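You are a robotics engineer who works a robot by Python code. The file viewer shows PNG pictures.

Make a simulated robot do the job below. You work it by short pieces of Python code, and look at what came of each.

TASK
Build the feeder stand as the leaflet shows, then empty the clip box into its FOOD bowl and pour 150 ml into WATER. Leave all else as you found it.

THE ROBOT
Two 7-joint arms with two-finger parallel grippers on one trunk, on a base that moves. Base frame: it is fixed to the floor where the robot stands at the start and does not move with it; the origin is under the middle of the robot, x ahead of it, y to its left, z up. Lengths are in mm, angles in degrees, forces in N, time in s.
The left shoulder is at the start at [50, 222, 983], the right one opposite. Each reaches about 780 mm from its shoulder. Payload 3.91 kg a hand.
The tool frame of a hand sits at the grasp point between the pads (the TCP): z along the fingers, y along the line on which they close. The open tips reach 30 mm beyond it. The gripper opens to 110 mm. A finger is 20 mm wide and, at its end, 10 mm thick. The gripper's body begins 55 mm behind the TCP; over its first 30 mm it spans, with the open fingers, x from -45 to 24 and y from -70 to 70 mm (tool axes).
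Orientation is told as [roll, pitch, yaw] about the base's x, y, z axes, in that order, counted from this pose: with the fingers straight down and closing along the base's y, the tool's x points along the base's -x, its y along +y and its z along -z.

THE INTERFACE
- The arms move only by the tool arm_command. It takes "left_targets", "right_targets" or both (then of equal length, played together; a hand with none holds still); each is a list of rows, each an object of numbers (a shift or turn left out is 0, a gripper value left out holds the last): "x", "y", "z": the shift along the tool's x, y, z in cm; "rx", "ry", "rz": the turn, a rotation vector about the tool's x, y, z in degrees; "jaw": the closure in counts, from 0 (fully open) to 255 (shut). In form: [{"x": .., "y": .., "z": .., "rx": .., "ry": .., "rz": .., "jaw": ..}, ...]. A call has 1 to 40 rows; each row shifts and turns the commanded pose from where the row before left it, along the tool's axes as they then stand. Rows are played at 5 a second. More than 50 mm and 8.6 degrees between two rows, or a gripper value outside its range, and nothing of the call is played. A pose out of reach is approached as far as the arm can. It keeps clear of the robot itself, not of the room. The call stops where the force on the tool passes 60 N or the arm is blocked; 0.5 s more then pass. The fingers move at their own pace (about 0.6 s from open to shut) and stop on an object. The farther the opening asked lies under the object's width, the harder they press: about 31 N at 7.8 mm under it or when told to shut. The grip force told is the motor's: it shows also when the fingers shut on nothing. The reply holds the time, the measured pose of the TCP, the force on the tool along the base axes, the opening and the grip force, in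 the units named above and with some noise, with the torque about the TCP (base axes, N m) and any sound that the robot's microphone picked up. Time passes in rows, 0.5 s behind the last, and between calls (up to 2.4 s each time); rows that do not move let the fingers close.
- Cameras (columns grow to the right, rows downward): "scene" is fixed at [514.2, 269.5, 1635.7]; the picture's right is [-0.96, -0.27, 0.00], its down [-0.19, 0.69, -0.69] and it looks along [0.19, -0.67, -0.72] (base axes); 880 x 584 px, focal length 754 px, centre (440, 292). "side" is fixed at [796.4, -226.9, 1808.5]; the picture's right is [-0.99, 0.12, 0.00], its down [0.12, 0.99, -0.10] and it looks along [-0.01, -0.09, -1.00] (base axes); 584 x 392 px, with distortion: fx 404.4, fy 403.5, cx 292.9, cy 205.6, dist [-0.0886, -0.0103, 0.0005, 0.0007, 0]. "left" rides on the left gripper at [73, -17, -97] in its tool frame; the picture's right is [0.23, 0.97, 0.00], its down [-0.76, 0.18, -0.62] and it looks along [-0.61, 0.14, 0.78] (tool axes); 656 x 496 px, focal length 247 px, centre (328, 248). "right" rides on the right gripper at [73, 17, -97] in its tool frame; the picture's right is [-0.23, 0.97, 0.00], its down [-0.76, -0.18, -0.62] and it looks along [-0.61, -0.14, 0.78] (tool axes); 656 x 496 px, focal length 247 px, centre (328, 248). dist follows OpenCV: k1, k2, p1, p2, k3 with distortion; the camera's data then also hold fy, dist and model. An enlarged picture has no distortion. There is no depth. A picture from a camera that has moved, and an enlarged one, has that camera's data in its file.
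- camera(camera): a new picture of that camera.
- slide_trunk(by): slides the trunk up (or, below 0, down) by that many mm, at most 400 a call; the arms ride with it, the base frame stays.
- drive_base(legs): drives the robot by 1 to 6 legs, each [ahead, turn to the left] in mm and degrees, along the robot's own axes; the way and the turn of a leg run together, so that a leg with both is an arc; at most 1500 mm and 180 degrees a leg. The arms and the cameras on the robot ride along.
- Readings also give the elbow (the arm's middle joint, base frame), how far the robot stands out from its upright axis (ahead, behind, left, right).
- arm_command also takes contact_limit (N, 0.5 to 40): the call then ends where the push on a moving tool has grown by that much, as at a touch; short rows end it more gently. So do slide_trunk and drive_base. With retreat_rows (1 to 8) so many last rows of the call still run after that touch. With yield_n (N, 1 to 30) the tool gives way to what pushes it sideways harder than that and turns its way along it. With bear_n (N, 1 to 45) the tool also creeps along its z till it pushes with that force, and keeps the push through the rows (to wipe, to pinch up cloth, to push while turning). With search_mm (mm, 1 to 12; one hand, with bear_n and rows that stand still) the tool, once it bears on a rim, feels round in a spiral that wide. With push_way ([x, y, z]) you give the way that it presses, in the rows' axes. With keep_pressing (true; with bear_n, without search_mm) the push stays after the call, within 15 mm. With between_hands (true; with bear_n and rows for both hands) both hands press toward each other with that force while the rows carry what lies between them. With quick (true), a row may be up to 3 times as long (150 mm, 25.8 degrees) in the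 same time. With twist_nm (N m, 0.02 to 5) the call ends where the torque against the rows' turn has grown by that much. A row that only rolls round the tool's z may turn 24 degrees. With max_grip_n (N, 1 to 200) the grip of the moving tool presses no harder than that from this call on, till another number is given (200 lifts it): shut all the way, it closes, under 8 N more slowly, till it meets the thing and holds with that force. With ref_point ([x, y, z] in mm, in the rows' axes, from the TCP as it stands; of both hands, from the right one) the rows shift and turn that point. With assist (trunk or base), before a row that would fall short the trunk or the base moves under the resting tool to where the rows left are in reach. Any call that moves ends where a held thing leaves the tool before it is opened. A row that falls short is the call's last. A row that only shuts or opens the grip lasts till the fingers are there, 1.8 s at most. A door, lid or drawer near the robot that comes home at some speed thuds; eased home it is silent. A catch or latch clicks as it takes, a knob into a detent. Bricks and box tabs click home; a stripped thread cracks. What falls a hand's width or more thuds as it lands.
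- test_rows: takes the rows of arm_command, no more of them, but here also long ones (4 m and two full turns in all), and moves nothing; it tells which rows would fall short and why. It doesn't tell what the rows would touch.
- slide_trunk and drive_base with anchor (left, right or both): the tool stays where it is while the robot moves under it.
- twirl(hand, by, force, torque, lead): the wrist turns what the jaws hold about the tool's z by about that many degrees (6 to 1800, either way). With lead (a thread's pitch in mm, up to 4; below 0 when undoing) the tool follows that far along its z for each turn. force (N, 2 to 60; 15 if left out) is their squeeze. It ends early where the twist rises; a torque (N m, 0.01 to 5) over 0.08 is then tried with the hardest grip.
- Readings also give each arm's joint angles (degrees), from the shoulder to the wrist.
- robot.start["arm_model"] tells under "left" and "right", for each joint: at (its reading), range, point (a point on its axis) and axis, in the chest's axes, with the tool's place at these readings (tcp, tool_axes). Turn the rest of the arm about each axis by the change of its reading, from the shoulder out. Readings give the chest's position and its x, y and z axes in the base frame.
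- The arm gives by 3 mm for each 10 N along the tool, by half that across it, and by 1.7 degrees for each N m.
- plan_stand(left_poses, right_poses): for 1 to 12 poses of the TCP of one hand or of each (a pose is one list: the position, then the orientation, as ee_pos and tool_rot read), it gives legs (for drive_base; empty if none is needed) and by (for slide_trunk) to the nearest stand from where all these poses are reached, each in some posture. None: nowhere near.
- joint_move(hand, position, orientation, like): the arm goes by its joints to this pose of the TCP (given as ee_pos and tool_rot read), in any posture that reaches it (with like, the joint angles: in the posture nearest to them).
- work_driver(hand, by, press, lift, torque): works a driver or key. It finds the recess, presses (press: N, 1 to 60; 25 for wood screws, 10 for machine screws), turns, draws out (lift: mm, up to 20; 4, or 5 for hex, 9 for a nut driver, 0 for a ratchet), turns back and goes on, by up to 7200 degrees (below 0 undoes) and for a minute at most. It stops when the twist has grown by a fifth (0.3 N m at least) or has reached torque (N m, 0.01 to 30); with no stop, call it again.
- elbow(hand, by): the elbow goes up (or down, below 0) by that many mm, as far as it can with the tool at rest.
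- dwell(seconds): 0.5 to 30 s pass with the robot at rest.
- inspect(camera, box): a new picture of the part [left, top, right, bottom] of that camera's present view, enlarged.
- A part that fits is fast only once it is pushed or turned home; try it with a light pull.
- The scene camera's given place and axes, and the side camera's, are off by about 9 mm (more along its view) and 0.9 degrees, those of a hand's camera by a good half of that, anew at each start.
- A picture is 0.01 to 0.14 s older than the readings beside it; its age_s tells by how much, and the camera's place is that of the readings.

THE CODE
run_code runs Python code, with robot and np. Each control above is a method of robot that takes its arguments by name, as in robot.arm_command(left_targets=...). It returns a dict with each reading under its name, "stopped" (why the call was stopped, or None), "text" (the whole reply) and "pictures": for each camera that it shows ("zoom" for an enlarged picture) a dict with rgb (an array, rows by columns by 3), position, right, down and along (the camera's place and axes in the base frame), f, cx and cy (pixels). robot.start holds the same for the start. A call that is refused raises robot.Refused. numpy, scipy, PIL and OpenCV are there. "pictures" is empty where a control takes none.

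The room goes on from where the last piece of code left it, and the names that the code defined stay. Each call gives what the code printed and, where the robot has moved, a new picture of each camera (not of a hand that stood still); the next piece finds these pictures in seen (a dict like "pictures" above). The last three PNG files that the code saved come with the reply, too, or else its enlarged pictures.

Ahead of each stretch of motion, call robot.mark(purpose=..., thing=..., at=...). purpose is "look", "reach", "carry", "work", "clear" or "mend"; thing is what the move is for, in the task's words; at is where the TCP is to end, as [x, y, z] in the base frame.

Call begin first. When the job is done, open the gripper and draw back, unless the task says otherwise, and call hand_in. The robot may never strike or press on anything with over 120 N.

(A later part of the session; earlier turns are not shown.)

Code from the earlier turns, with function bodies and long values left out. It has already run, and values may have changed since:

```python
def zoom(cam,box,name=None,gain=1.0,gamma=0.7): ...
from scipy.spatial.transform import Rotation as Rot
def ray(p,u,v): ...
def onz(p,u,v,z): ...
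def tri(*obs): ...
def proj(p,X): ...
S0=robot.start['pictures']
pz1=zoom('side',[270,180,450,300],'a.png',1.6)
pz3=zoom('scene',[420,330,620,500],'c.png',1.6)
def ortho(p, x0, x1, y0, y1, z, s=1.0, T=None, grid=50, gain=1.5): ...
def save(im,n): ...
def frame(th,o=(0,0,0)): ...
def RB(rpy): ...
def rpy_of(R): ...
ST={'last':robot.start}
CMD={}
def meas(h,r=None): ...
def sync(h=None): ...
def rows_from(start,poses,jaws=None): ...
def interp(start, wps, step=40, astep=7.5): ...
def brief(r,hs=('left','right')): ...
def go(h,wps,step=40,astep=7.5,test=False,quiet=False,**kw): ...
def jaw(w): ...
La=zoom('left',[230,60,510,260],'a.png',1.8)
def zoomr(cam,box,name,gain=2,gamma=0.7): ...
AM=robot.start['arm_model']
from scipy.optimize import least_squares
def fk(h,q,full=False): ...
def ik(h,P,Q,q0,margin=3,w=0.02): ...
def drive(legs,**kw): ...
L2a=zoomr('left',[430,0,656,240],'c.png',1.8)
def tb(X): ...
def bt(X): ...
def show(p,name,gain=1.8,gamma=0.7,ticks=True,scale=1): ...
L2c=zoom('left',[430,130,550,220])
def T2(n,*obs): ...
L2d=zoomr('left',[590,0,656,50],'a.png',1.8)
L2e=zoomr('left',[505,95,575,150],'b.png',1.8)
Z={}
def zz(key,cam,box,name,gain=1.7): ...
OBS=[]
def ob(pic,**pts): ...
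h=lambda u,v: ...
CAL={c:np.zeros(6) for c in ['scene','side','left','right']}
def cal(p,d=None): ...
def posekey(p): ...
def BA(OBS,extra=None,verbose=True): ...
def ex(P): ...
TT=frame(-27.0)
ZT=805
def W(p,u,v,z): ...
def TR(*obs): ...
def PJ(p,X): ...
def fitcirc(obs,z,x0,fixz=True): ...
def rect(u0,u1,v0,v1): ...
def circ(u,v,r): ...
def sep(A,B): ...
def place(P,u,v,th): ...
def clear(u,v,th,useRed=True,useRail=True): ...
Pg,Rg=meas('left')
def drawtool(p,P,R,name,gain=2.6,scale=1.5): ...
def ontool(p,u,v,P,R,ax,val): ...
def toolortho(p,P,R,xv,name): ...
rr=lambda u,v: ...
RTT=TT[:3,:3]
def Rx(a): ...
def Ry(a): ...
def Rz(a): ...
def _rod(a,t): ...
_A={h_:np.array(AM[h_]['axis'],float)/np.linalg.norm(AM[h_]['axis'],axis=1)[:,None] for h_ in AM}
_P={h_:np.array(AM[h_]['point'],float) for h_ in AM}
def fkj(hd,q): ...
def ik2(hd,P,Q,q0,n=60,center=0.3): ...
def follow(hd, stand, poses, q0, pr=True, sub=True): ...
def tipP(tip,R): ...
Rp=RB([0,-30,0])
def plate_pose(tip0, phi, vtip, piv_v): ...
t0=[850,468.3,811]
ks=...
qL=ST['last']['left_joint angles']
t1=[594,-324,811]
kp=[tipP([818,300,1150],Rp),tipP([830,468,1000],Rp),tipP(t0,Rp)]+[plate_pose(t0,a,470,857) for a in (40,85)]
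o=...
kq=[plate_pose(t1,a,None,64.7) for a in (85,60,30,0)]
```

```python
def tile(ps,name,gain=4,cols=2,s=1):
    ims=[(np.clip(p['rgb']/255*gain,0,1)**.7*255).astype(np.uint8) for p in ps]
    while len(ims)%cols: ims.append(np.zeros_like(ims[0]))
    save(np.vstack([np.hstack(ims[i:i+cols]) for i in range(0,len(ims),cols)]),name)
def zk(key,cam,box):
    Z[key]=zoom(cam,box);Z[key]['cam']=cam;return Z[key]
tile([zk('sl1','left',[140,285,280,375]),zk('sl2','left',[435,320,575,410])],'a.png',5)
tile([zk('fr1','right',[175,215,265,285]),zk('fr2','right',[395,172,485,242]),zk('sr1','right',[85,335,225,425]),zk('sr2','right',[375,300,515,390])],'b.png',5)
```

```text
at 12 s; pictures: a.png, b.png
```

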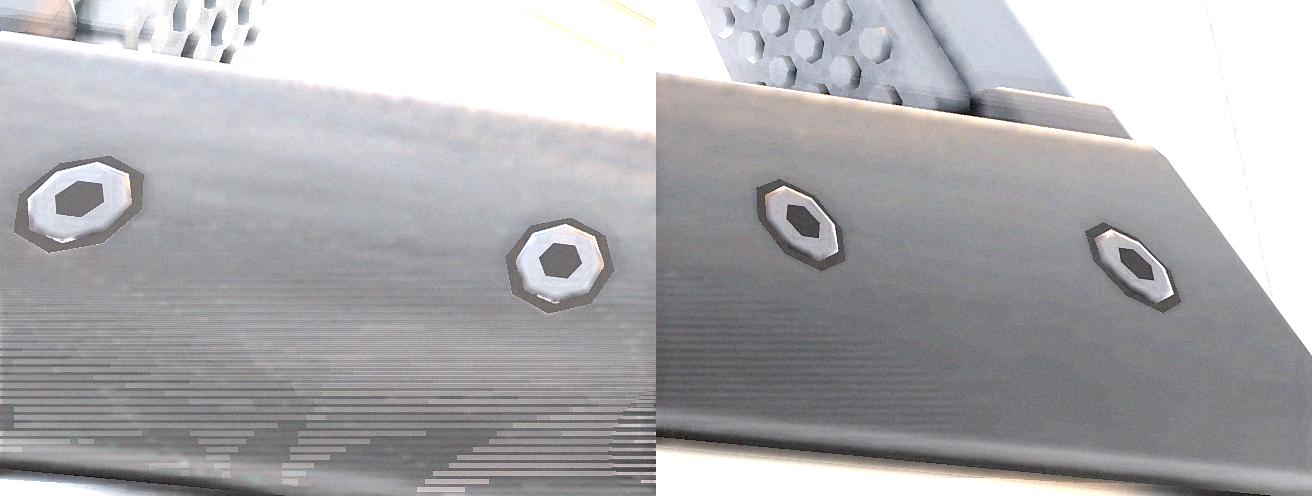

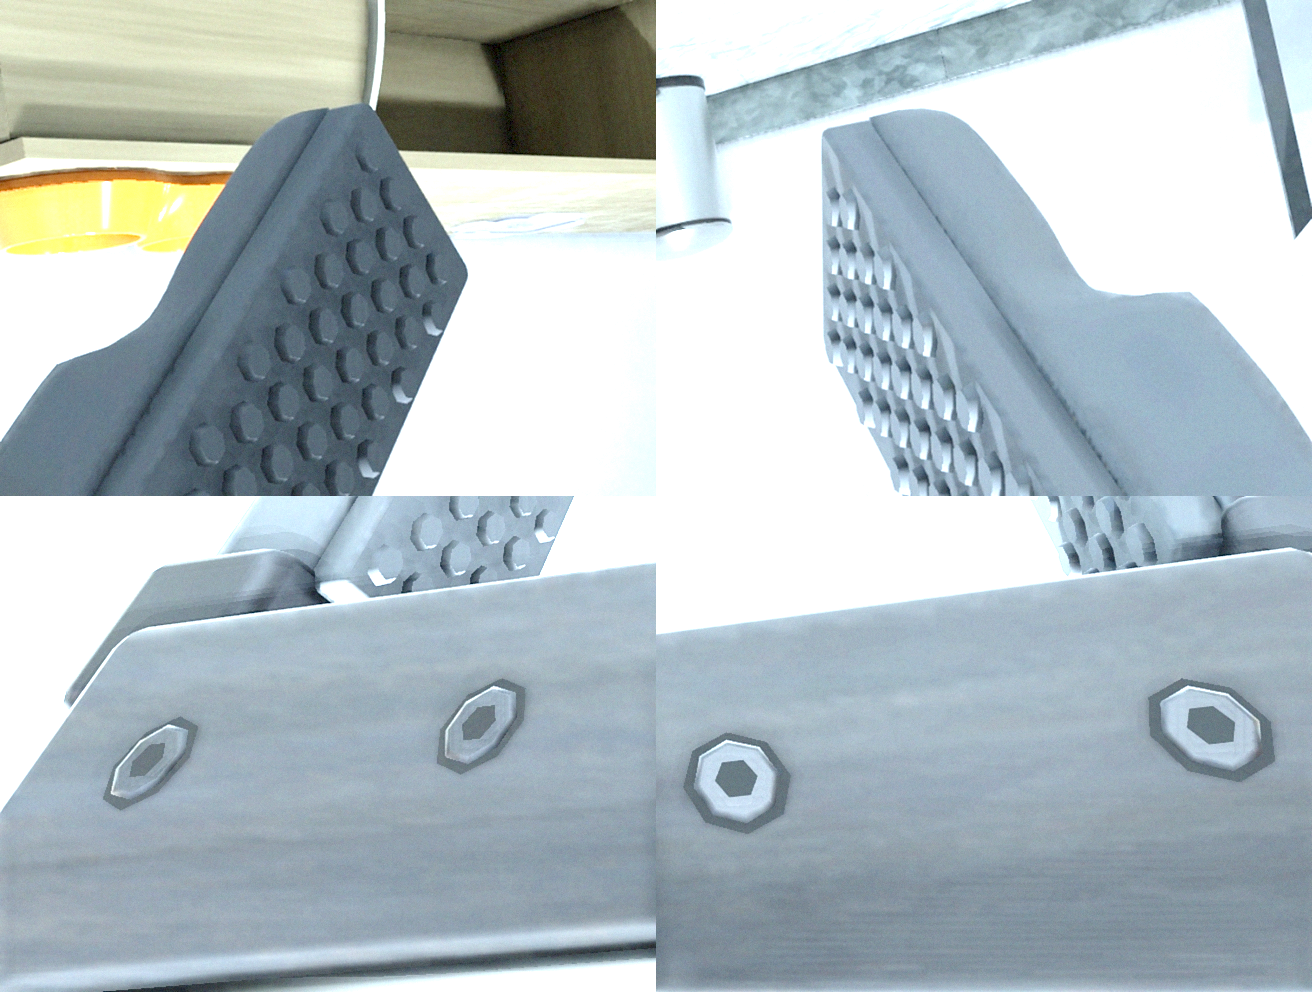

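```python
MOUNT={}
for hd in('left','right'):
    ts=[];Ms=[]
    for i in range(6):
        r=robot.camera(camera=hd);p=r['pictures'][hd]
        if hd+'_ee_pos' not in r: print(r.keys());r=ST['last']
        P,R=meas(hd,r);ts.append(R.T@(p['position']-P));Ms.append(R.T@np.array([p['right'],p['down'],p['along']]).T)
    print(hd,np.round(np.mean(ts,0),2).tolist(),np.round(np.std(ts,0),2).tolist(),np.round(np.mean(Ms,0),4).tolist())
    U,_,Vt=np.linalg.svd(np.mean(Ms,0));MOUNT[hd]=(np.mean(ts,0),U@Vt)
for hd in('left','right'):
    p=S0[hd];P,R=meas(hd,robot.start);print(R.T@(p['position']-P),np.round(R.T@np.array([p['right'],p['down'],p['along']]).T,4).tolist())
```

```text
dict_keys(['stopped', 'text', 'taken', 'pictures'])
dict_keys(['stopped', 'text', 'taken', 'pictures'])
dict_keys(['stopped', 'text', 'taken', 'pictures'])
dict_keys(['stopped', 'text', 'taken', 'pictures'])
dict_keys(['stopped', 'text', 'taken', 'pictures'])
dict_keys(['stopped', 'text', 'taken', 'pictures'])
left [73.42, -16.51, -96.17] [0.0, 0.0, 0.0] [[0.2293, -0.7621, -0.6054], [0.9733, 0.1787, 0.1438], [-0.0015, -0.6223, 0.7828]]
dict_keys(['stopped', 'text', 'taken', 'pictures'])
dict_keys(['stopped', 'text', 'taken', 'pictures'])
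dict_keys(['stopped', 'text', 'taken', 'pictures'])
dict_keys(['stopped', 'text', 'taken', 'pictures'])
dict_keys(['stopped', 'text', 'taken', 'pictures'])
dict_keys(['stopped', 'text', 'taken', 'pictures'])
right [72.45, 18.28, -96.79] [0.0, 0.0, 0.0] [[-0.2266, -0.7624, -0.6062], [0.974, -0.176, -0.1428], [0.0021, -0.6227, 0.7824]]
[ 72.9 -16.4 -93.9] [[0.2287, -0.7617, -0.6063], [0.9735, 0.1784, 0.1432], [-0.0009, -0.623, 0.7822]]
[ 73.5  16.5 -96.8] [[-0.2259, -0.7609, -0.6083], [0.9741, -0.1768, -0.1407], [-0.0005, -0.6243, 0.7812]]
at 12 s; pictures: none, as the robot has not moved
```

```python
def mount(hd):
    s=1 if hd=='left' else -1;a=np.radians(13.15);t=np.radians(38.53)
    right=np.array([s*np.sin(a),np.cos(a),0]);al=np.array([-np.sin(t)*np.cos(a),s*np.sin(t)*np.sin(a),np.cos(t)]);dn=np.cross(al,right)
    return np.array([73,-17*s,-96.6]),right,dn,al
def intool(p):
    q=dict(p);q['position'],q['right'],q['down'],q['along']=mount(p['cam']);return q
TOBS=[]
def tob(key,lst):
    for name,sy,u,v in lst: TOBS.append((intool(Z[key]),name,sy,u,v))
tob('fl1',[('tn',-1,486,120),('tf',-1,484,335)]);tob('fl2',[('tn',1,218,95),('tf',1,116,268)])
tob('sl1',[('so',-1,79,199),('si',-1,560,261)]);tob('sl2',[('si',1,803-656,221),('so',1,1136-656,264)])
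tob('fr1',[('tn',-1,371,105),('tf',-1,468,274)]);tob('fr2',[('tn',1,823-656,130),('tf',1,824-656,340)])
tob('sr1',[('so',-1,147,761-496),('si',-1,479,723-496)]);tob('sr2',[('si',1,736-656,778-496),('so',1,1211-656,724-496)])
G0=np.array([8.5,56,29.5, 24,46.5,25.5,-65]);GS=np.array([1.5,1.0,.7, 1,2,2,2.]);GP=G0.copy()
def gpt(g,name,sy):
    return {'tn':[g[0],sy*g[1],g[2]],'tf':[-g[0],sy*g[1],g[2]],'so':[g[3],sy*g[4],g[6]],'si':[g[3],sy*g[5],g[6]]}[name]
WOBS=[]  # fixed-camera views of tool marks: (pic,P,R,name,sy,xsign,u,v)
def BA(OBS,extra=None,verbose=True,known=None):
    global GP
    from collections import Counter
    cnt=Counter(o[0] for o in OBS); O=[o for o in OBS if cnt[o[0]]>1]
    names=sorted(set(o[0] for o in O)); cams=list(CAL)
    X0=np.array([tri(*[(cal(p),u,v) for k,p,u,v in O if k==n])[0] for n in names])
    pics=list({id(o[1]):o[1] for o in O}.values())
    keys=sorted(set(posekey(p) for p in pics if p['cam'] in('left','right')))
    hi={id(p):keys.index(posekey(p)) for p in pics if p['cam'] in('left','right')}
    grp={id(p):([names.index(k) for k,q,u,v in O if q is p],np.array([(u,v) for k,q,u,v in O if q is p],float)) for p in pics}
    sig={'scene':[5,5,8,.55,.55,.55],'side':[5,5,8,.55,.55,.55],'left':[3,3,4,.35,.35,.35],'right':[3,3,4,.35,.35,.35]}
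    n0=31+6*len(keys)
    def f(x):
        c=x[:24].reshape(4,6);g=x[24:31];e=x[31:n0].reshape(-1,6);X=x[n0:].reshape(-1,3);res=[]
        for p in pics:
            d=c[cams.index(p['cam'])]+(e[hi[id(p)]] if id(p) in hi else 0)
            ii,uv=grp[id(p)];res.append(((proj(cal(p,d),X[ii])-uv)/1.3).ravel())
        for p,name,sy,u,v in TOBS: res.append((proj(cal(p,c[cams.index(p['cam'])]),gpt(g,name,sy))[0]-[u,v])/(3 if name[0]=='t' else 1.5))
        for p,P,R,name,sy,xs,u,v in WOBS: res.append((proj(cal(p,c[cams.index(p['cam'])]),P+R@(np.array(gpt(g,name,sy))*[xs,1,1]))[0]-[u,v])/5)
        for i,k in enumerate(cams): res.append(c[i]/sig[k])
        res.append((e/np.array([.5,.5,.7,.1,.1,.1])).ravel());res.append((g-G0)/GS)
        if extra: res.append(np.array(extra(dict(zip(names,X)))))
        return np.concatenate(res)
    x0=np.r_[np.concatenate([CAL[k] for k in cams]),GP,np.zeros(6*len(keys)),X0.ravel()]
    s=least_squares(f,x0,loss='soft_l1',f_scale=2,x_scale='jac',max_nfev=25)
    for i,k in enumerate(cams): CAL[k]=s.x[6*i:6*i+6]
    GP=s.x[24:31];P=dict(zip(names,s.x[n0:].reshape(-1,3)))
    C=np.linalg.pinv(s.jac.T@s.jac);sdv=np.sqrt(np.diag(C))
    if verbose:
        print('rms',np.sqrt(np.mean(s.fun**2)),'G',GP)
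        for i,k in enumerate(cams): print(k,np.round(CAL[k],2).tolist(),np.round(sdv[6*i:6*i+6],2).tolist())
        j=0
        for p in pics:
            for ii in grp[id(p)][0]:
                if np.hypot(*s.fun[j:j+2])>3: print('  outlier',names[ii],p['cam'],s.fun[j:j+2]*1.3)
                j+=2
        print('tool res',np.round(s.fun[j:j+2*len(TOBS)+2*len(WOBS)],1))
    return P
WOBS+= [(Z['g4'],Pg,Rg,'so',-1,-1,322,44),(Z['g4'],Pg,Rg,'si',-1,-1,294,117),(Z['g4'],Pg,Rg,'si',1,-1,221,297),(Z['g4'],Pg,Rg,'so',1,-1,191,371)]
PT=BA(OBS,ex)
for k,v in PT.items(): print(k,tb(v),end='; ')
```

```text
rms 0.44974915568123647 G [  9.5  56.1  29.3  23.6  46.   25.2 -65.3]
scene [-9.65, -3.61, 1.71, 0.47, -0.31, 0.22] [1.88, 1.6, 2.38, 0.13, 0.14, 0.15]
side [-1.07, -1.16, 8.81, 0.35, 0.06, 0.08] [2.73, 2.09, 3.35, 0.16, 0.24, 0.15]
left [-4.65, -1.73, -0.67, 0.11, 0.28, -0.13] [0.24, 0.57, 1.09, 0.16, 0.09, 0.06]
right [5.42, -6.25, -1.08, -0.02, -0.25, -0.07] [0.27, 0.59, 1.1, 0.18, 0.11, 0.07]
tool res [-0.1  0.4 -0.3  0.5 -0.5 -0.6  0.  -0.9  0.3 -0.1 -0.1 -0.2 -0.3  0.3
  0.4  0.3 -0.8 -0.1  0.2 -0.3 -0.2  0.3  0.3  0.3  0.2 -0.  -0.1  0.1
 -0.  -0.1  0.1 -0.1  0.1 -0.2 -0.2 -0.2 -0.  -0.2 -0.1  0. ]
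ALF [601.6 337.  944.2]; ALK [613.5 337.4 944.3]; ALbot [600.9 337.2 826.6]; ALni [601.4 308.7 916.6]; ALno [601.4 320.5 916.3]; ARF [601.3  88.2 943.9]; ARK [612.7  88.  944.5]; BLF [671.7 337.3 944. ]; BLK [683.1 337.4 944.5]; BLni [671.5 308.7 916.4]; BLno [671.5 320.6 916.2]; BRF [671.   88.1 944. ]; BRK [682.6  87.9 944.6]; BRni [671.3 116.5 915.7]; BRno [671.3 104.6 915.7]; baseBL [951.4 856.4 818.9]; baseFL [771.2 854.4 818.9]; baseFLb [772.2 855.9 802.1]; baseFR [770.6 454.8 818.9]; birdBL [ 856.2 -441.1  805.2]; corner [1064.7  889.6  788.9]; leafBL [846.4 432.8 935.9]; papFR [1002.1 -371.7  803. ]; papNL [703.8 -13.8 803. ]; papNR [ 704.4 -372.5  803. ]; slotLBL [921.8 833.  818.9]; slotLBR [921.4 820.3 818.9]; slotLFL [800.7 833.  818.9]; slotLFR [800.5 820.7 818.9]; slotRBL [920.6 489.7 818.9]; slotRBR [920.4 477.1 818.9]; slotRFL [800.2 489.4 819. ]; slotRFR [800.4 477.  818.9];
at 12 s; pictures: none, as the robot has not moved
```

```python
ZT=802
def cur(hd): P,R=CMD[hd];return RTT.T@P,RTT.T@R
def now(hd,r=None): P,R=meas(hd,r);return RTT.T@P,RTT.T@R
def slerp(A,B,t): return A@Rot.from_rotvec(Rot.from_matrix(A.T@B).as_rotvec()*t).as_matrix()
def mix(a,b,t): return (a[0]+(b[0]-a[0])*t,slerp(a[1],b[1],t))
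def dist(a,b,step,astep): return max(np.linalg.norm(a[0]-b[0])/step,np.degrees(Rot.from_matrix(a[1].T@b[1]).magnitude())/astep)
def smooth(start,wps,step=45,astep=8,blend=40,ease=True):
    K=[start]+[(np.array(w[0],float),w[1]) for w in wps];JW=[None]+[w[2] if len(w)>2 else None for w in wps]
    dense=[K[0]];seg=[0];n=len(K)-1
    L=[max(np.linalg.norm(K[i+1][0]-K[i][0]),1e-6) for i in range(n)]
    bl=[0]+[(wps[i][3] if len(wps[i])>3 else blend) for i in range(n-1)]+[0]
    for i in range(n):
        t0=min(.5,bl[i]/L[i]);t1=1-min(.5,bl[i+1]/L[i])
        for t in np.linspace(t0,t1,13)[1:]: dense.append(mix(K[i],K[i+1],t));seg.append(i+1)
        if i<n-1 and bl[i+1]>0:
            a=mix(K[i],K[i+1],t1);c=mix(K[i+1],K[i+2],min(.5,bl[i+1]/L[i+1]))
            for t in np.linspace(0,1,11)[1:]: dense.append(mix(mix(a,K[i+1],t),mix(K[i+1],c,t),t));seg.append(i+1 if t<=.5 else i+2)
    s=np.r_[0,np.cumsum([dist(dense[i],dense[i+1],step,astep)+1e-9 for i in range(len(dense)-1)])]
    N=max(1,int(np.ceil(s[-1]-1e-6)));w=np.ones(N)
    if ease and N>=2:
        N=max(3,int(np.ceil(s[-1]+1.0)));w=np.ones(N);w[0]=.55;w[-1]=.45
    ss=np.cumsum(w)/w.sum()*s[-1];poses=[];jaws=[]
    for x in ss:
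        i=min(max(np.searchsorted(s,x),1),len(s)-1);poses.append(mix(dense[i-1],dense[i],min(1,(x-s[i-1])/(s[i]-s[i-1]))));jaws.append(JW[seg[i]])
    return poses,jaws
def briefT(r,hs):
    for hd in hs:
        P,R=now(hd,r)
        print(hd,'P',P,'tip',P+30*R[:,2],'rpy',rpy_of(R),'F',tb(r[hd+'_force']),'T',np.round(tb(r[hd+'_wrist_torque']),2).tolist(),'w',r[hd+'_grip_width'],'g',r[hd+'_gripper_force'],'el',tb(r[hd+'_elbow']),'q',r[hd+'_joint angles'])
    b=r['robot x, y, heading'];print('  stopped:',r['stopped'],'| t',r['clock'],'| base',tb([b[0],b[1],r['chest position'][2]]),round(b[2]+27,1),{k:v for k,v in r.items() if 'sound' in k or 'heard' in k})
def play(hd,poses,jaws=None,test=False,quiet=False,hold=0,**kw):
    jaws=list(jaws) if jaws is not None else [None]*len(poses)
    poses=list(poses)+[poses[-1]]*hold;jaws+= [None]*hold
    pb=[(RTT@p,RTT@R) for p,R in poses];rows=rows_from(CMD[hd],pb,jaws)
    if test:
        if len(rows)>40:
            k=int(np.ceil(len(pb)/40));rows=rows_from(CMD[hd],pb[::-1][::k][::-1])
        r=robot.test_rows(**{hd+'_targets':rows});print('test',len(rows),r['text']);return 'every row' in r['text']
    for i in range(0,len(rows),40):
        r=robot.arm_command(**{hd+'_targets':rows[i:i+40]},**kw);ST['last']=r
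        if r['stopped']:break
    if r['stopped'] or kw.get('bear_n') or kw.get('yield_n'): sync(hd)
    else: CMD[hd]=pb[-1]
    if not quiet: briefT(r,(hd,))
    return r
def mv(hd,wps,step=45,astep=8,blend=40,ease=True,**kw):
    poses,jaws=smooth(cur(hd),wps,step,astep,blend,ease);return play(hd,poses,jaws,**kw)
def mark(purpose,thing,at): robot.mark(purpose=purpose,thing=thing,at=[float(x) for x in np.round(bt(at))])
def drive(legs,**kw):
    r=robot.drive_base(legs=legs,**kw);ST['last']=r;sync();briefT(r,('left','right'));return r
def trunk(by,**kw):
    r=robot.slide_trunk(by=by,**kw);ST['last']=r;sync();briefT(r,('left','right'));return r
print(cur('right')[0],rpy_of(cur('right')[1]))
wp=[([150,-720,1130],RB([0,-42,-110]),255,150),([400,-420,1080],RB([0,-35,-40]),None,150),(*tipP([530,-25,900],Rp),)]
mv('right',wp,test=True)
```

```text
[-191.6 -681.2 1130. ] [ -0. -48. 162.]
test 31 right hand would fall short: row 29, 30, 31 (row 29: joint 1, 2 at its end (1 is at the shoulder); short by 39.0 mm and 4.0 degrees; another posture of the arm reaches the last pose; with assist the robot looks for a place from which the rows are in reach)
at 12 s; pictures: scene, side
```

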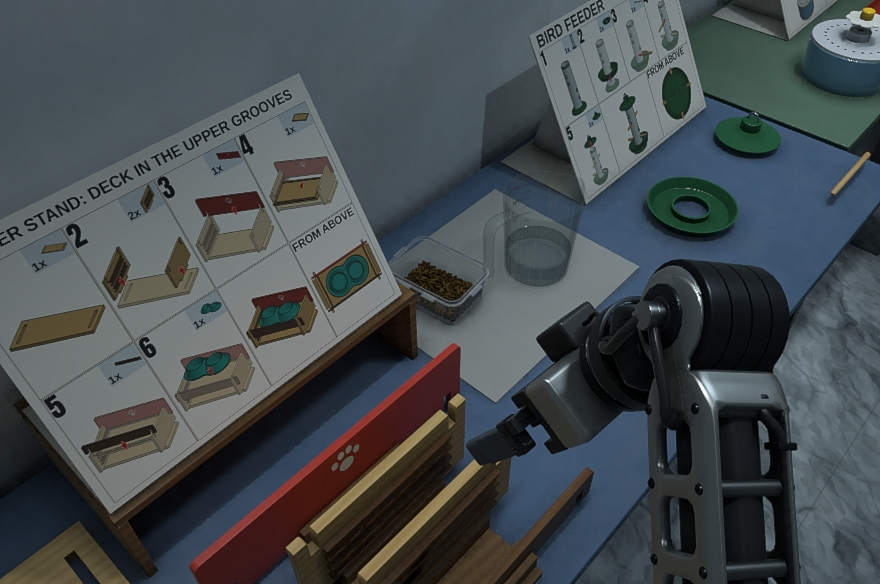

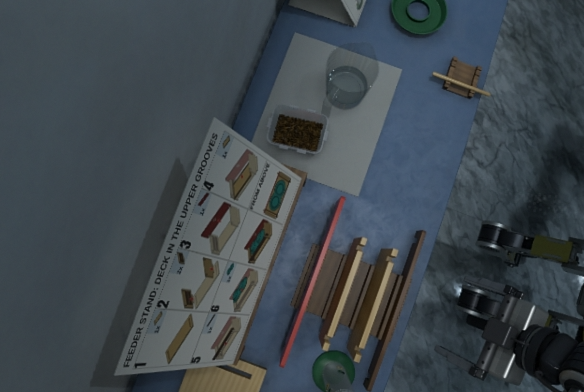

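```python
qR=ST['last']['right_joint angles']
endp=[tipP([530,-25,900],Rp),tipP([541,0,828],Rp),tipP([541,66,828],Rp)]
cands=[
 [([150,-720,1130],RB([0,-42,-110]),255,150),([400,-420,1080],RB([0,-35,-40]),None,150)],
 [([200,-780,1050],RB([0,-50,-100]),255,150),([480,-450,1000],RB([0,-40,-30]),None,150)],
 [([150,-650,950],RB([0,-35,-110]),255,150),([400,-400,950],RB([0,-30,-30]),None,150)],
 [([250,-800,1100],RB([0,-65,-90]),255,150),([600,-450,1080],RB([0,-55,-15]),None,150)],
]
for c in cands:
    mv('right',c+endp,test=True)
    follow('right',(0,0,0.4,983),[cur('right')]+[(np.array(w[0],float),w[1]) for w in c+endp],qR)
```

```text
test 34 right hand would fall short: row 29, 30, 31, 32, 33, 34 (row 29: joint 1, 2 at its end (1 is at the shoulder); short by 36.0 mm and 3.0 degrees; another posture of the arm reaches the last pose; with assist the robot looks for a place from which the rows are in reach)
0 P [-191.6 -681.2 1130. ] e 0.0 m 2 q [  27  130  -76   21   87 -113   83] el [ -24. -462. 1144.]
1 P [ 150. -720. 1130.] e 0.0 m 12 q [ 28 135 -27  72  85 -95  69] el [ -25. -440. 1171.]
2 P [ 400. -420. 1080.] e 0.0 m 20 q [  5 127  20 105 102 -85  63] el [  56. -455. 1169.]
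    mid fail [495.8 -90.8 951.7] 94
3 P [515. -25. 926.] e 64.8 m 0 q [-66 147  80 108  80 -74  77] el [ 292. -366. 1086.]
4 P [526.   0. 854.] e 93.6 m 0 q [-66 147  71 110  76 -62  81] el [ 293. -366. 1083.]
5 P [526.  66. 854.] e 147.0 m 0 q [-66 147  72 112  76 -59  83] el [ 293. -366. 1083.]
test 35 right hand would fall short: row 30, 31, 32, 33, 34, 35 (row 30: joint 1, 2 at its end (1 is at the shoulder); short by 21.0 mm and 2.0 degrees; another posture of the arm reaches the last pose; with assist the robot looks for a place from which the rows are in reach)
0 P [-191.6 -681.2 1130. ] e 0.0 m 2 q [  27  130  -76   21   87 -113   83] el [ -24. -462. 1144.]
1 P [ 200. -780. 1050.] e 0.0 m 20 q [ 26 127 -36  75  75 -76  72] el [  -7. -468. 1141.]
2 P [ 480. -450. 1000.] e 0.0 m 26 q [-10 121  19 102  88 -66  58] el [  99. -474. 1135.]
    mid fail [509.2 -95.8 938.3] 95
3 P [515. -25. 926.] e 64.6 m 0 q [-66 147  81 108  80 -74  77] el [ 292. -366. 1086.]
4 P [526.   0. 854.] e 93.6 m 0 q [-66 147  71 110  76 -62  81] el [ 293. -366. 1083.]
5 P [526.  66. 854.] e 147.0 m 0 q [-66 147  72 112  76 -59  83] el [ 293. -366. 1083.]
test 33 right hand would fall short: row 28, 29, 30, 31, 32, 33 (row 28: joint 1, 2 at its end (1 is at the shoulder); short by 17.0 mm and 1.0 degrees; another posture of the arm reaches the last pose; with assist the robot looks for a place from which the rows are in reach)
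0 P [-191.6 -681.2 1130. ] e 0.0 m 2 q [  27  130  -76   21   87 -113   83] el [ -24. -462. 1144.]
1 P [ 150. -650.  950.] e 0.0 m 15 q [ 52 132 -53 109  80 -91  95] el [ -86. -455. 1108.]
2 P [ 400. -400.  950.] e 0.0 m 23 q [  0 109  17 121  88 -81  66] el [  72. -501. 1086.]
    mid fail [ 492.  -100.   930.8] 94
3 P [515. -25. 926.] e 64.6 m 0 q [-66 147  81 108  80 -74  77] el [ 292. -366. 1086.]
4 P [526.   0. 854.] e 93.6 m 0 q [-66 147  71 110  76 -62  81] el [ 293. -366. 1083.]
5 P [526.  66. 854.] e 147.0 m 0 q [-66 147  72 112  76 -59  83] el [ 293. -366. 1083.]
test 38 right hand would fall short: row 33, 34, 35, 36, 37, 38 (row 33: joint 1, 2 at its end (1 is at the shoulder); short by 35.0 mm and 2.0 degrees; another posture of the arm reaches the last pose; with assist the robot looks for a place from which the rows are in reach)
0 P [-191.6 -681.2 1130. ] e 0.0 m 2 q [  27  130  -76   21   87 -113   83] el [ -24. -462. 1144.]
1 P [ 250. -800. 1100.] e 0.0 m 22 q [ 21 125 -29  74  63 -66  71] el [  11. -471. 1143.]
2 P [ 600. -450. 1080.] e 0.0 m 17 q [-29 130  34  76  96 -47  35] el [ 166. -442. 1149.]
    mid fail [529.2 -95.8 951.7] 95
3 P [515. -25. 926.] e 64.6 m 0 q [-66 147  81 108  80 -74  77] el [ 292. -366. 1086.]
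4 P [526.   0. 854.] e 93.6 m 0 q [-66 147  71 110  76 -62  81] el [ 293. -366. 1083.]
5 P [526.  66. 854.] e 147.0 m 0 q [-66 147  72 112  76 -59  83] el [ 293. -366. 1083.]
at 12 s; pictures: scene, side
```

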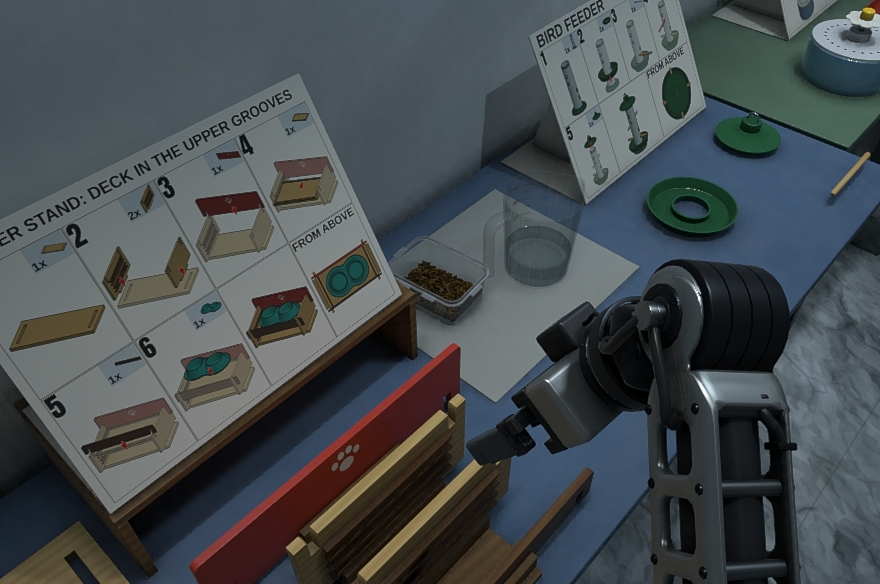

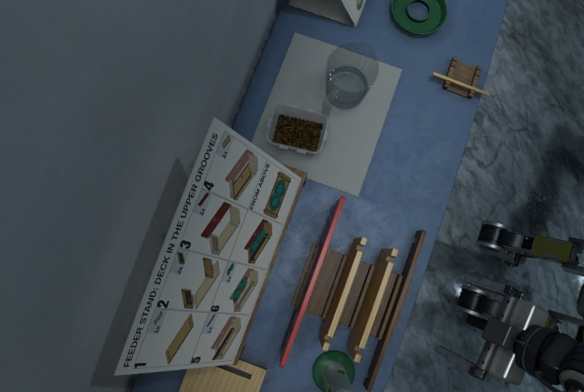

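```python
def multi(hd,stand,P,Q,n=60,seed=0):
    Rs=Rz(stand[2]);o=np.array([stand[0],stand[1],stand[3]]);rg=np.array(AM[hd]['range']);rs=np.random.RandomState(seed);sol=[]
    for i in range(n):
        q,e,m,pts=ik2(hd,Rs.T@(np.array(P)-o),Rs.T@Q,rs.uniform(rg[:,0],rg[:,1]),n=80)
        if e<1 and not any(np.abs(q-s[0]).max()<35 for s in sol): sol.append((q,m,Rs@pts[3]+o))
    sol.sort(key=lambda s:-s[1]);return sol
def stand():
    r=ST['last'];b=r['robot x, y, heading'];p=tb([b[0],b[1],0]);return (p[0],p[1],b[2]+27,r['chest position'][2])
def jpath(hd,q0,q1,st=None,n=9):
    st=st or stand();Rs=Rz(st[2]);o=np.array([st[0],st[1],st[3]])
    for t in np.linspace(0,1,n):
        P,Q,J,pts=fkj(hd,np.array(q0)+(np.array(q1)-np.array(q0))*t);print('   ',np.round(Rs@P+o),'wr',np.round(Rs@pts[5]+o),'el',np.round(Rs@pts[3]+o))
for s in multi('right',stand(),*tipP([500,-100,980],Rp)): print(np.round(s[0]),round(s[1]),s[2])
print(qR)
```

```text
[ 137.   29. -114.  100.  103.  -73.   67.] 33 [ 240.6 -346.9 1177.2]
[ 145.   25. -124.  100.  -70.   65. -115.] 23 [ 219.9 -330.9 1204.1]
[ 110.   31.  -79.  100.  -97.   97. -112.] 18 [ 299.3 -358.  1077.9]
[109.  31. -77. 100.  81. -99.  68.] 16 [ 302.1 -356.7 1072. ]
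[31.7, 131.1, -65.8, 24.7, 75.1, -116.0, 85.1]
at 12 s; pictures: none, as the robot has not moved
```

```python
q1=[137,29,-114,100,103,-73,67]
jpath('right',qR,q1)
print()
for P,o in (([380,-400,1080],[0,-30,-10]),([420,-300,1050],[0,-30,0])):
    s=multi('right',stand(),P,RB(o));print(P,[(np.round(x[0]).tolist(),round(x[1])) for x in s])
    q=ik2('right',Rz(-.4)@(np.array(P)-[0,0,983]),Rz(-.4)@RB(o),q1)[0];print(np.round(q));jpath('right',qR,q)
```

```text
[-190. -681. 1129.] wr [ -55. -724. 1256.] el [ -36. -459. 1143.]
    [-121. -744.  968.] wr [   5. -779. 1106.] el [ -31. -494. 1076.]
    [  15. -755.  836.] wr [ 122. -776.  992.] el [   3. -514. 1019.]
    [ 189. -711.  765.] wr [ 264. -719.  939.] el [  59. -520.  984.]
    [ 358. -615.  764.] wr [ 392. -616.  951.] el [ 124. -511.  977.]
    [ 483. -483.  819.] wr [ 474. -484. 1009.] el [ 185. -488.  999.]
    [ 541. -338.  900.] wr [ 495. -342. 1084.] el [ 231. -452. 1046.]
    [ 534. -204.  969.] wr [ 461. -210. 1144.] el [ 251. -405. 1109.]
    [ 487. -104. 1003.] wr [ 394. -104. 1169.] el [ 242. -349. 1175.]

[380, -400, 1080] [([11.0, 117.0, 22.0, 105.0, 110.0, -87.0, 33.0], 28), ([15.0, 123.0, 14.0, 105.0, -65.0, 81.0, -149.0], 23), ([148.0, 76.0, -102.0, 105.0, -84.0, 106.0, -142.0], 9), ([-38.0, 104.0, 86.0, 105.0, 95.0, -108.0, 38.0], 7), ([128.0, 76.0, -79.0, 105.0, 93.0, -111.0, 38.0], 4), ([162.0, -21.0, 118.0, 105.0, 51.0, 68.0, 121.0], 2), ([118.0, -23.0, 66.0, 105.0, 85.0, 107.0, 106.0], 0), ([118.0, -23.0, 67.0, 105.0, -96.0, -107.0, -74.0], 0)]
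[ 151.   76. -105.  105.   97. -106.   37.]
    [-190. -681. 1129.] wr [ -55. -724. 1256.] el [ -36. -459. 1143.]
    [-153. -718. 1002.] wr [ -35. -763. 1145.] el [ -53. -480. 1093.]
    [ -68. -732.  899.] wr [  29. -773. 1056.] el [ -50. -496. 1045.]
    [  48. -719.  837.] wr [ 121. -755. 1009.] el [ -30. -508. 1007.]
    [ 173. -681.  826.] wr [ 215. -710. 1009.] el [   2. -516.  984.]
    [ 281. -624.  862.] wr [ 290. -643. 1051.] el [  39. -520.  979.]
    [ 355. -552.  930.] wr [ 328. -561. 1118.] el [  72. -520.  993.]
    [ 386. -475. 1010.] wr [ 325. -472. 1189.] el [  94. -515. 1022.]
    [ 379. -400. 1081.] wr [ 286. -384. 1245.] el [ 101. -506. 1060.]
[420, -300, 1050] [([145.0, 66.0, -108.0, 111.0, -79.0, 91.0, -136.0], 24), ([147.0, 65.0, -110.0, 111.0, 102.0, -90.0, 44.0], 23), ([-6.0, 126.0, 34.0, 111.0, 114.0, -74.0, 38.0], 21), ([-6.0, 126.0, 33.0, 111.0, -66.0, 73.0, -142.0], 21), ([-43.0, 114.0, 81.0, 111.0, 99.0, -95.0, 44.0], 20), ([113.0, 65.0, -69.0, 111.0, -88.0, 105.0, -135.0], 10), ([112.0, 65.0, -68.0, 111.0, 92.0, -105.0, 45.0], 10)]
[ 146.   66. -109.  111.  101.  -91.   44.]
    [-190. -681. 1129.] wr [ -55. -724. 1256.] el [ -36. -459. 1143.]
    [-143. -728.  993.] wr [ -22. -767. 1134.] el [ -48. -483. 1090.]
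    [ -43. -742.  881.] wr [  58. -774. 1039.] el [ -37. -501. 1041.]
    [  92. -721.  816.] wr [ 164. -744.  990.] el [ -10. -513. 1004.]
    [ 231. -666.  807.] wr [ 268. -682.  992.] el [  30. -520.  985.]
    [ 347. -585.  847.] wr [ 346. -596. 1037.] el [  72. -520.  987.]
    [ 418. -487.  918.] wr [ 381. -497. 1104.] el [ 109. -514. 1009.]
    [ 439. -388.  993.] wr [ 370. -394. 1170.] el [ 132. -502. 1047.]
    [ 419. -300. 1051.] wr [ 324. -300. 1215.] el [ 137. -485. 1096.]
at 12 s; pictures: none, as the robot has not moved
```

```python
def jmove(hd,P,R,like):
    r=robot.joint_move(hand=hd,position=[float(x) for x in RTT@np.array(P,float)],orientation=[float(x) for x in rpy_of(RTT@R)],like=[float(x) for x in like])
    ST['last']=r;sync(hd);briefT(r,(hd,));return r
mark('reach','front rail',[526,0,854])
try:
    r=jmove('right',[420,-300,1050],Rp,[130,64,-92,111,97,-95,44])
except robot.Refused as e: print('refused',e)
```

```text
right P [ 420.1 -299.4 1049.6] tip [ 435.2 -299.4 1023.6] rpy [  0.1 -30.1  -0.2] F [-0.4  0.5  0.6] T [0.0, -0.01, -0.03] w 109.7 g 0.1 el [ 159.4 -486.7 1070. ] q [127.6, 66.5, -86.9, 110.6, 96.2, -98.3, 45.0]
  stopped: None | t 16.3 | base [ -0.5  -0.3 983.7] 0.4 {}
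at 16 s; pictures: scene, right, side
```

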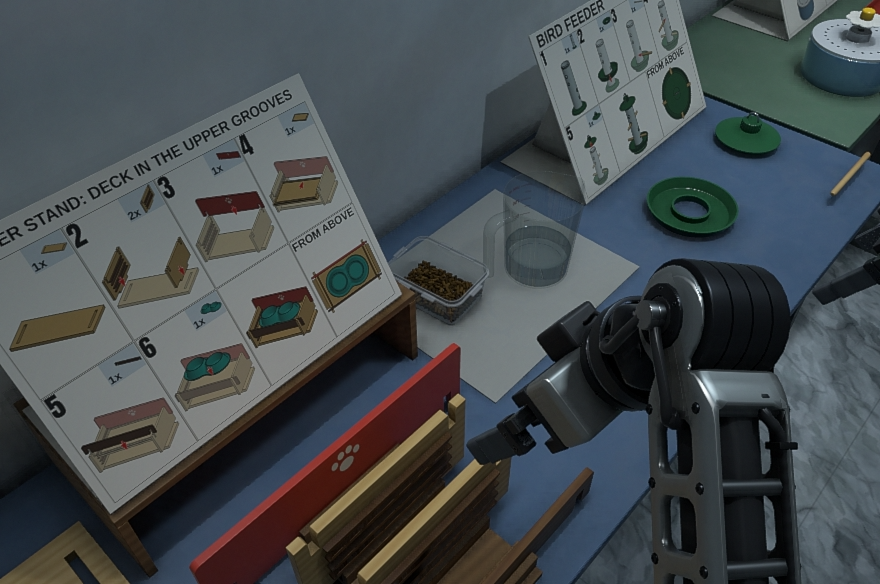

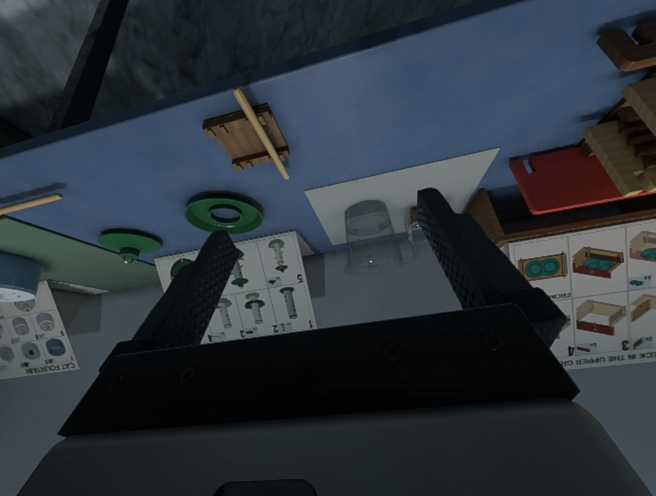

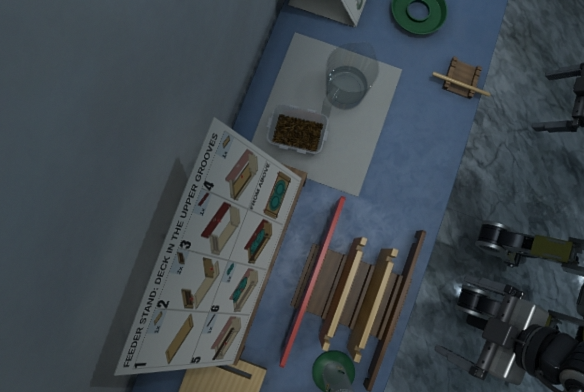

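```python
zz('r5a','right',[480,110,656,243],'a.png',2.2)
zz('r5b','right',[290,170,450,291],'b.png',2.2)
zz('r5c','right',[190,75,330,181],'c.png',2.2)
mv('right',[(*tipP([530,-25,900],Rp),255)]+endp[1:],test=True)
```

```text
test 11 every row is in reach
at 16 s; pictures: scene, side, a.png, b.png, c.png
```

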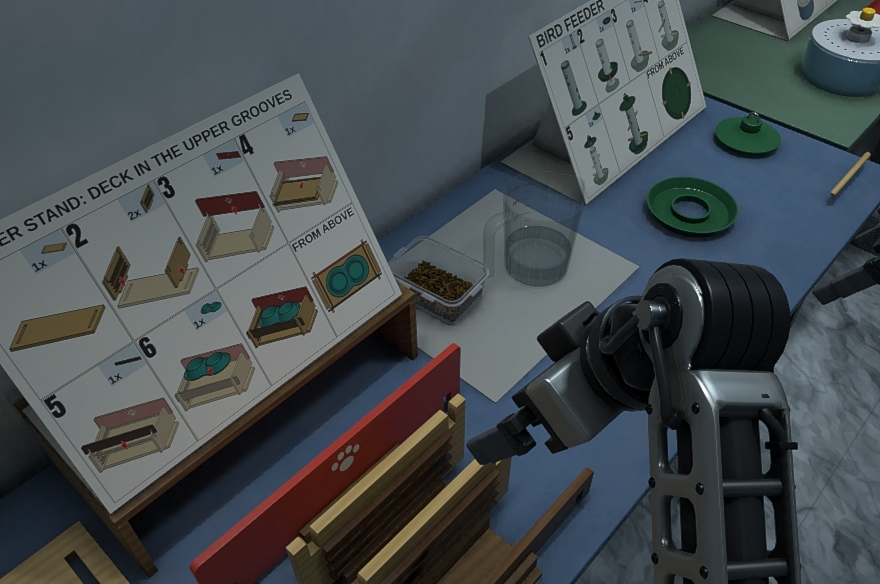

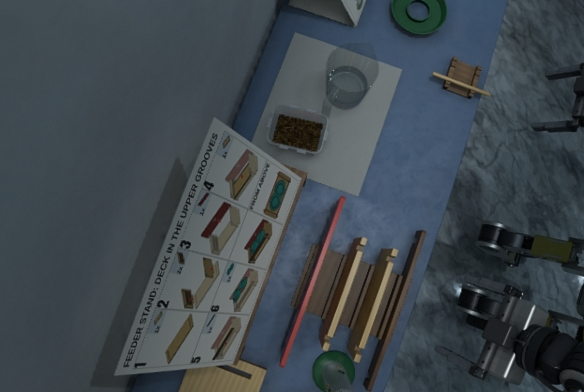

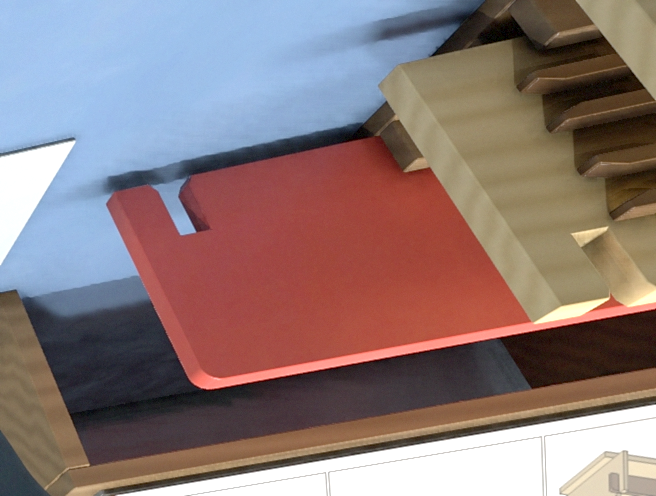

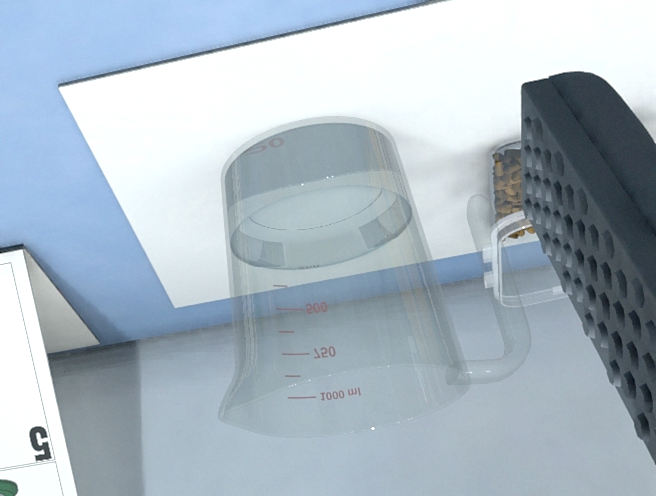

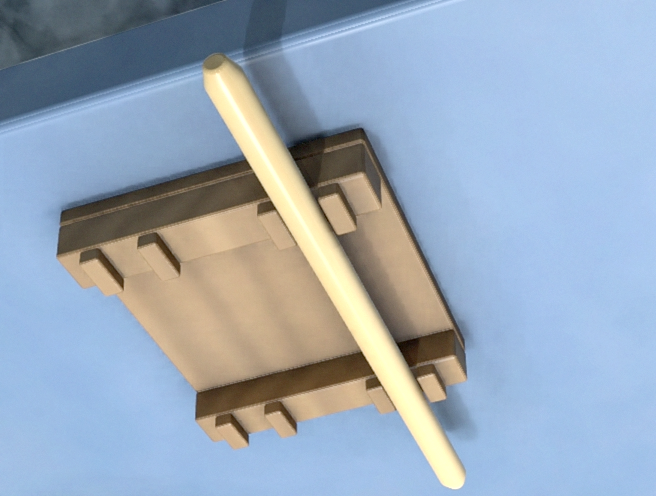

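```python
ob(Z['r5a'],papNL=(75,140),BRK=(533,323),BRF=(559,304),BRno=(570,233),BRni=(608,227),BRbot=(399,65),redno=(179,236),redni=(210,230))
ob(Z['r5b'],papNR=(59,86),papFR=(174,308),birdBL=(22,250))
ob(Z['r5c'],holdFL=(361,128),perchF=(214,63))
ob(Z['sd6'],holdFL=(335,328),perchF=(449,304))
ob(Z['l2a'],redno=(261,387),redni=(308,395));ob(Z['sc1'],redno=(249,99),redni=(204,137))
PT=BA(OBS,ex)
for k,v in PT.items(): print(k,tb(v),end='; ')
print('\nrail R top',TR((pz1,503,168),(pz3,694,488)),TR((pz1,488,162),(pz3,672,470)))
print('holder',W(Z['sd6'],186,275,802),'rack L',W(L2a,*h(470,42),815),W(L2a,*h(422,152),832))
```

```text
rms 0.4617488894458148 G [  9.5  56.   29.3  23.6  46.   25.2 -65.2]
scene [-8.77, -2.75, 1.13, 0.54, -0.37, 0.31] [1.61, 1.41, 1.69, 0.1, 0.12, 0.12]
side [-0.82, -0.97, 7.82, 0.39, 0.01, 0.1] [2.16, 1.79, 2.05, 0.11, 0.21, 0.11]
left [-4.62, -1.76, -0.55, 0.09, 0.26, -0.12] [0.2, 0.52, 1.04, 0.13, 0.08, 0.05]
right [5.41, -6.22, -0.95, 0.0, -0.26, -0.06] [0.22, 0.52, 1.04, 0.14, 0.08, 0.06]
tool res [-0.1  0.3 -0.2  0.4 -0.5 -0.8  0.1 -1.   0.3 -0.  -0.1 -0.2 -0.4  0.3
  0.4  0.3 -0.8  0.1  0.3 -0.2 -0.2  0.3  0.3  0.3  0.2  0.1 -0.2  0.2
 -0.  -0.2  0.1 -0.3  0.  -0.2 -0.2 -0.2 -0.  -0.3 -0.  -0.1]
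ALF [602.1 337.1 943.8]; ALK [614.  337.5 943.9]; ALbot [601.5 337.4 826.2]; ALni [601.8 308.7 916.3]; ALno [601.9 320.5 916. ]; ARF [601.7  88.1 943.5]; ARK [613.2  87.9 944.2]; BLF [672.3 337.4 943.7]; BLK [683.7 337.5 944.2]; BLni [672.1 308.7 916. ]; BLno [672.1 320.7 915.9]; BRF [671.7  87.9 943.4]; BRK [683.   87.8 944.3]; BRbot [671.2  88.6 825.4]; BRni [671.4 116.7 916. ]; BRno [671.5 104.7 915.8]; baseBL [952.8 857.3 818.5]; baseFL [772.3 855.2 818.5]; baseFLb [773.3 856.7 801.7]; baseFR [771.4 455.  818.5]; birdBL [ 857.4 -442.7  804.4]; corner [1066.3  890.5  788.4]; holdFL [ 511.2 -362.   801.3]; leafBL [847.2 433.  936. ]; papFR [1003.4 -372.9  802.5]; papNL [704.5 -14.1 802.5]; papNR [ 704.7 -372.8  802.6]; perchF [ 469.8 -379.6  825.8]; redni [742.6  48.1 842.6]; redno [742.3  34.2 842.9]; slotLBL [923.2 833.8 818.5]; slotLBR [922.8 821.2 818.5]; slotLFL [801.8 833.8 818.5]; slotLFR [801.6 821.4 818.5]; slotRBL [922.2 489.9 818.5]; slotRBR [922.  477.3 818.5]; slotRFL [801.1 489.7 818.5]; slotRFR [801.3 477.3 818.5]; 
rail R top (array([532.1,  17.8, 859.2]), [0.1, 0.1]) (array([542.5,  16.5, 857. ]), [0.7, 0.7])
holder [ 589.9 -361.9  802. ] rack L [561.1 290.4 815. ] [581.4 285.9 832. ]
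at 16 s; pictures: none, as the robot has not moved
```

```python
mark('reach','front rail',[528,-3,851])
r=mv('right',[(*tipP([528,-25,880],Rp),255,50),tipP([543,-4,825],Rp)])
mark('work','front rail',[528,60,851])
r=mv('right',[tipP([543,60,825],Rp)],step=10,ease=False,contact_limit=8)
print(r['text'])
```

```text
right P [526.9  -3.4 851.4] tip [541.8  -3.5 825.4] rpy [ -0.3 -29.9   0. ] F [0.5 0.5 0.3] T [-0.01, -0.0, 0.01] w 0.0 g 24.5 el [ 335.9 -275.  1046.2] q [103.2, 14.1, -100.2, 90.6, 73.1, -76.8, 80.2]
  stopped: None | t 18.7 | base [ -0.5  -0.3 983.6] 0.4 {}
right P [525.2  58.6 849.4] tip [540.2  58.5 823.4] rpy [ -0.3 -29.9   0. ] F [-0.3 -0.6  0. ] T [0.0, 0.0, -0.03] w 0.0 g 23.8 el [ 342.5 -216.6 1042.7] q [102.5, 2.5, -99.5, 80.1, 74.2, -77.7, 81.0]
  stopped: None | t 21.6 | base [ -0.5  -0.3 982. ] 0.4 {}
clock: 21.6
left_ee_pos: [539.9, -81.5, 1169.5]
left_tool_rot: [0.3, -30.0, -32.1]
left_force: [0.5, 0.3, -0.2]
left_wrist_torque: [-0.02, 0.0, -0.01]
left_grip_width: 110.0
left_gripper_force: 0.0
left_joint angles: [130.7, 26.7, -85.2, 64.6, 96.6, -101.5, 34.7]
left_elbow: [383.5, 184.9, 1160.9]
right_ee_pos: [494.6, -186.2, 849.4]
right_tool_rot: [-0.3, -29.9, -27.0]
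right_force: [-0.5, -0.4, 0.0]
right_wrist_torque: [0.0, 0.0, -0.03]
right_grip_width: 0.0
right_gripper_force: 23.8
right_joint angles: [102.5, 2.5, -99.5, 80.1, 74.2, -77.7, 81.0]
right_elbow: [206.8, -348.5, 1042.7]
right joints allow a turn about the tool's z of: [130.0, -250.0]
trunk travel left (down, up): [-225.0, 257.0]
robot x, y, heading: [-0.6, 0.0, -26.6]
stands out: [549.0, 293.0, 403.0, 293.0]
chest position: [1.4, -0.8, 982.0]
chest axes: [[0.8926, -0.4508, 0.0], [0.4508, 0.8926, 0.0], [0.0, 0.0, 1.0]]
at 22 s; pictures: scene, right, side
```

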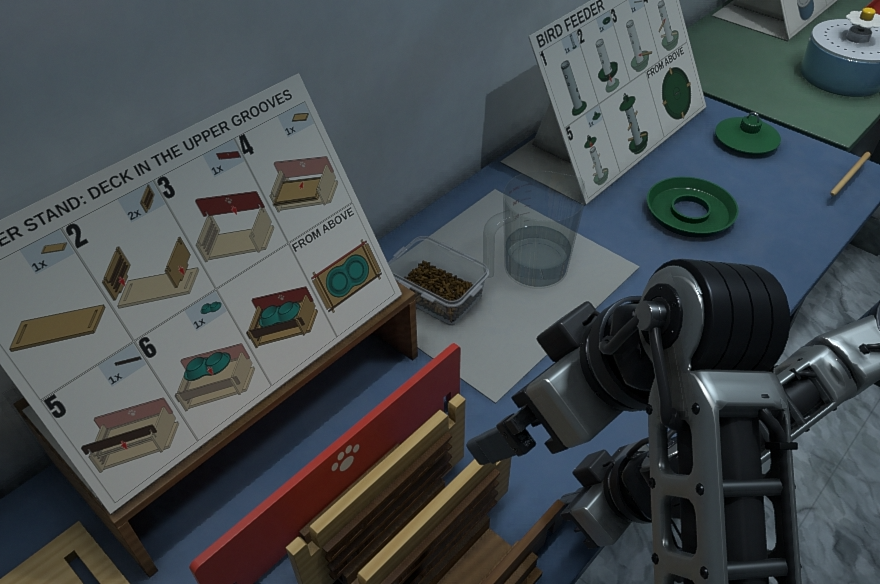

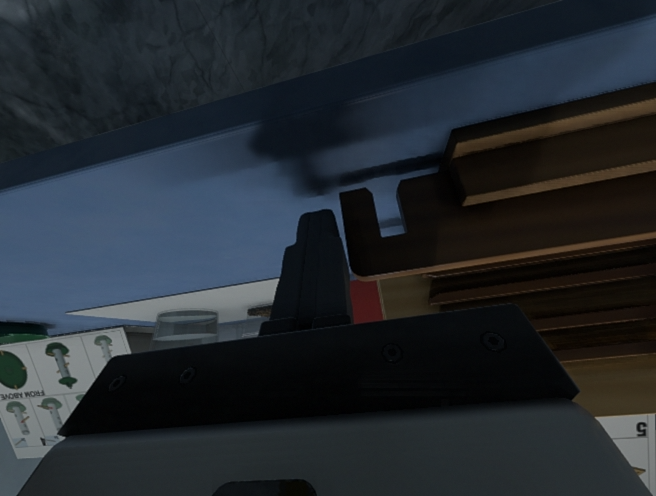

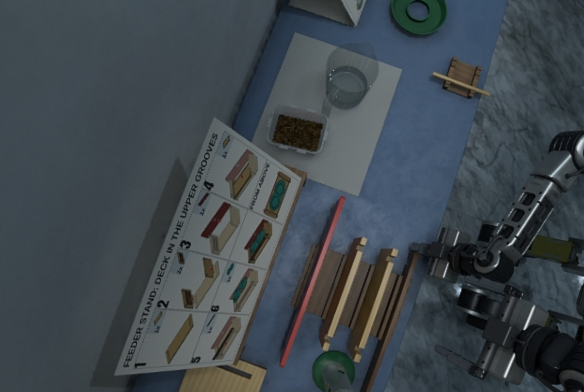

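```python
zz('r6a','right',[290,130,490,290],'a.png',3)
print('rail end',W(Z['r6a'],0,0,813)*0)
wp=[(*tipP([530,20,880],Rp),None,30),([420,-200,1020],RB([0,-25,0]),0,120),([300,-380,1050],RB([0,-20,0]),0)]
if mv('right',wp,test=True):
    mark('clear','front rail',wp[-1][0]); r=mv('right',wp)
```

```text
rail end [0. 0. 0.]
test 14 every row is in reach
right P [ 300.8 -380.9 1048.5] tip [ 311.1 -381.  1020.3] rpy [ -0.1 -20.1   0.2] F [-0.9  1.   1.6] T [-0.03, -0.01, -0.01] w 109.3 g 0.0 el [  73.8 -515.6 1031. ] q [160.5, 83.9, -108.7, 116.1, 109.5, -115.7, 35.8]
  stopped: None | t 25.0 | base [ -0.5  -0.3 984.3] 0.4 {}
at 25 s; pictures: scene, right, side, a.png
```

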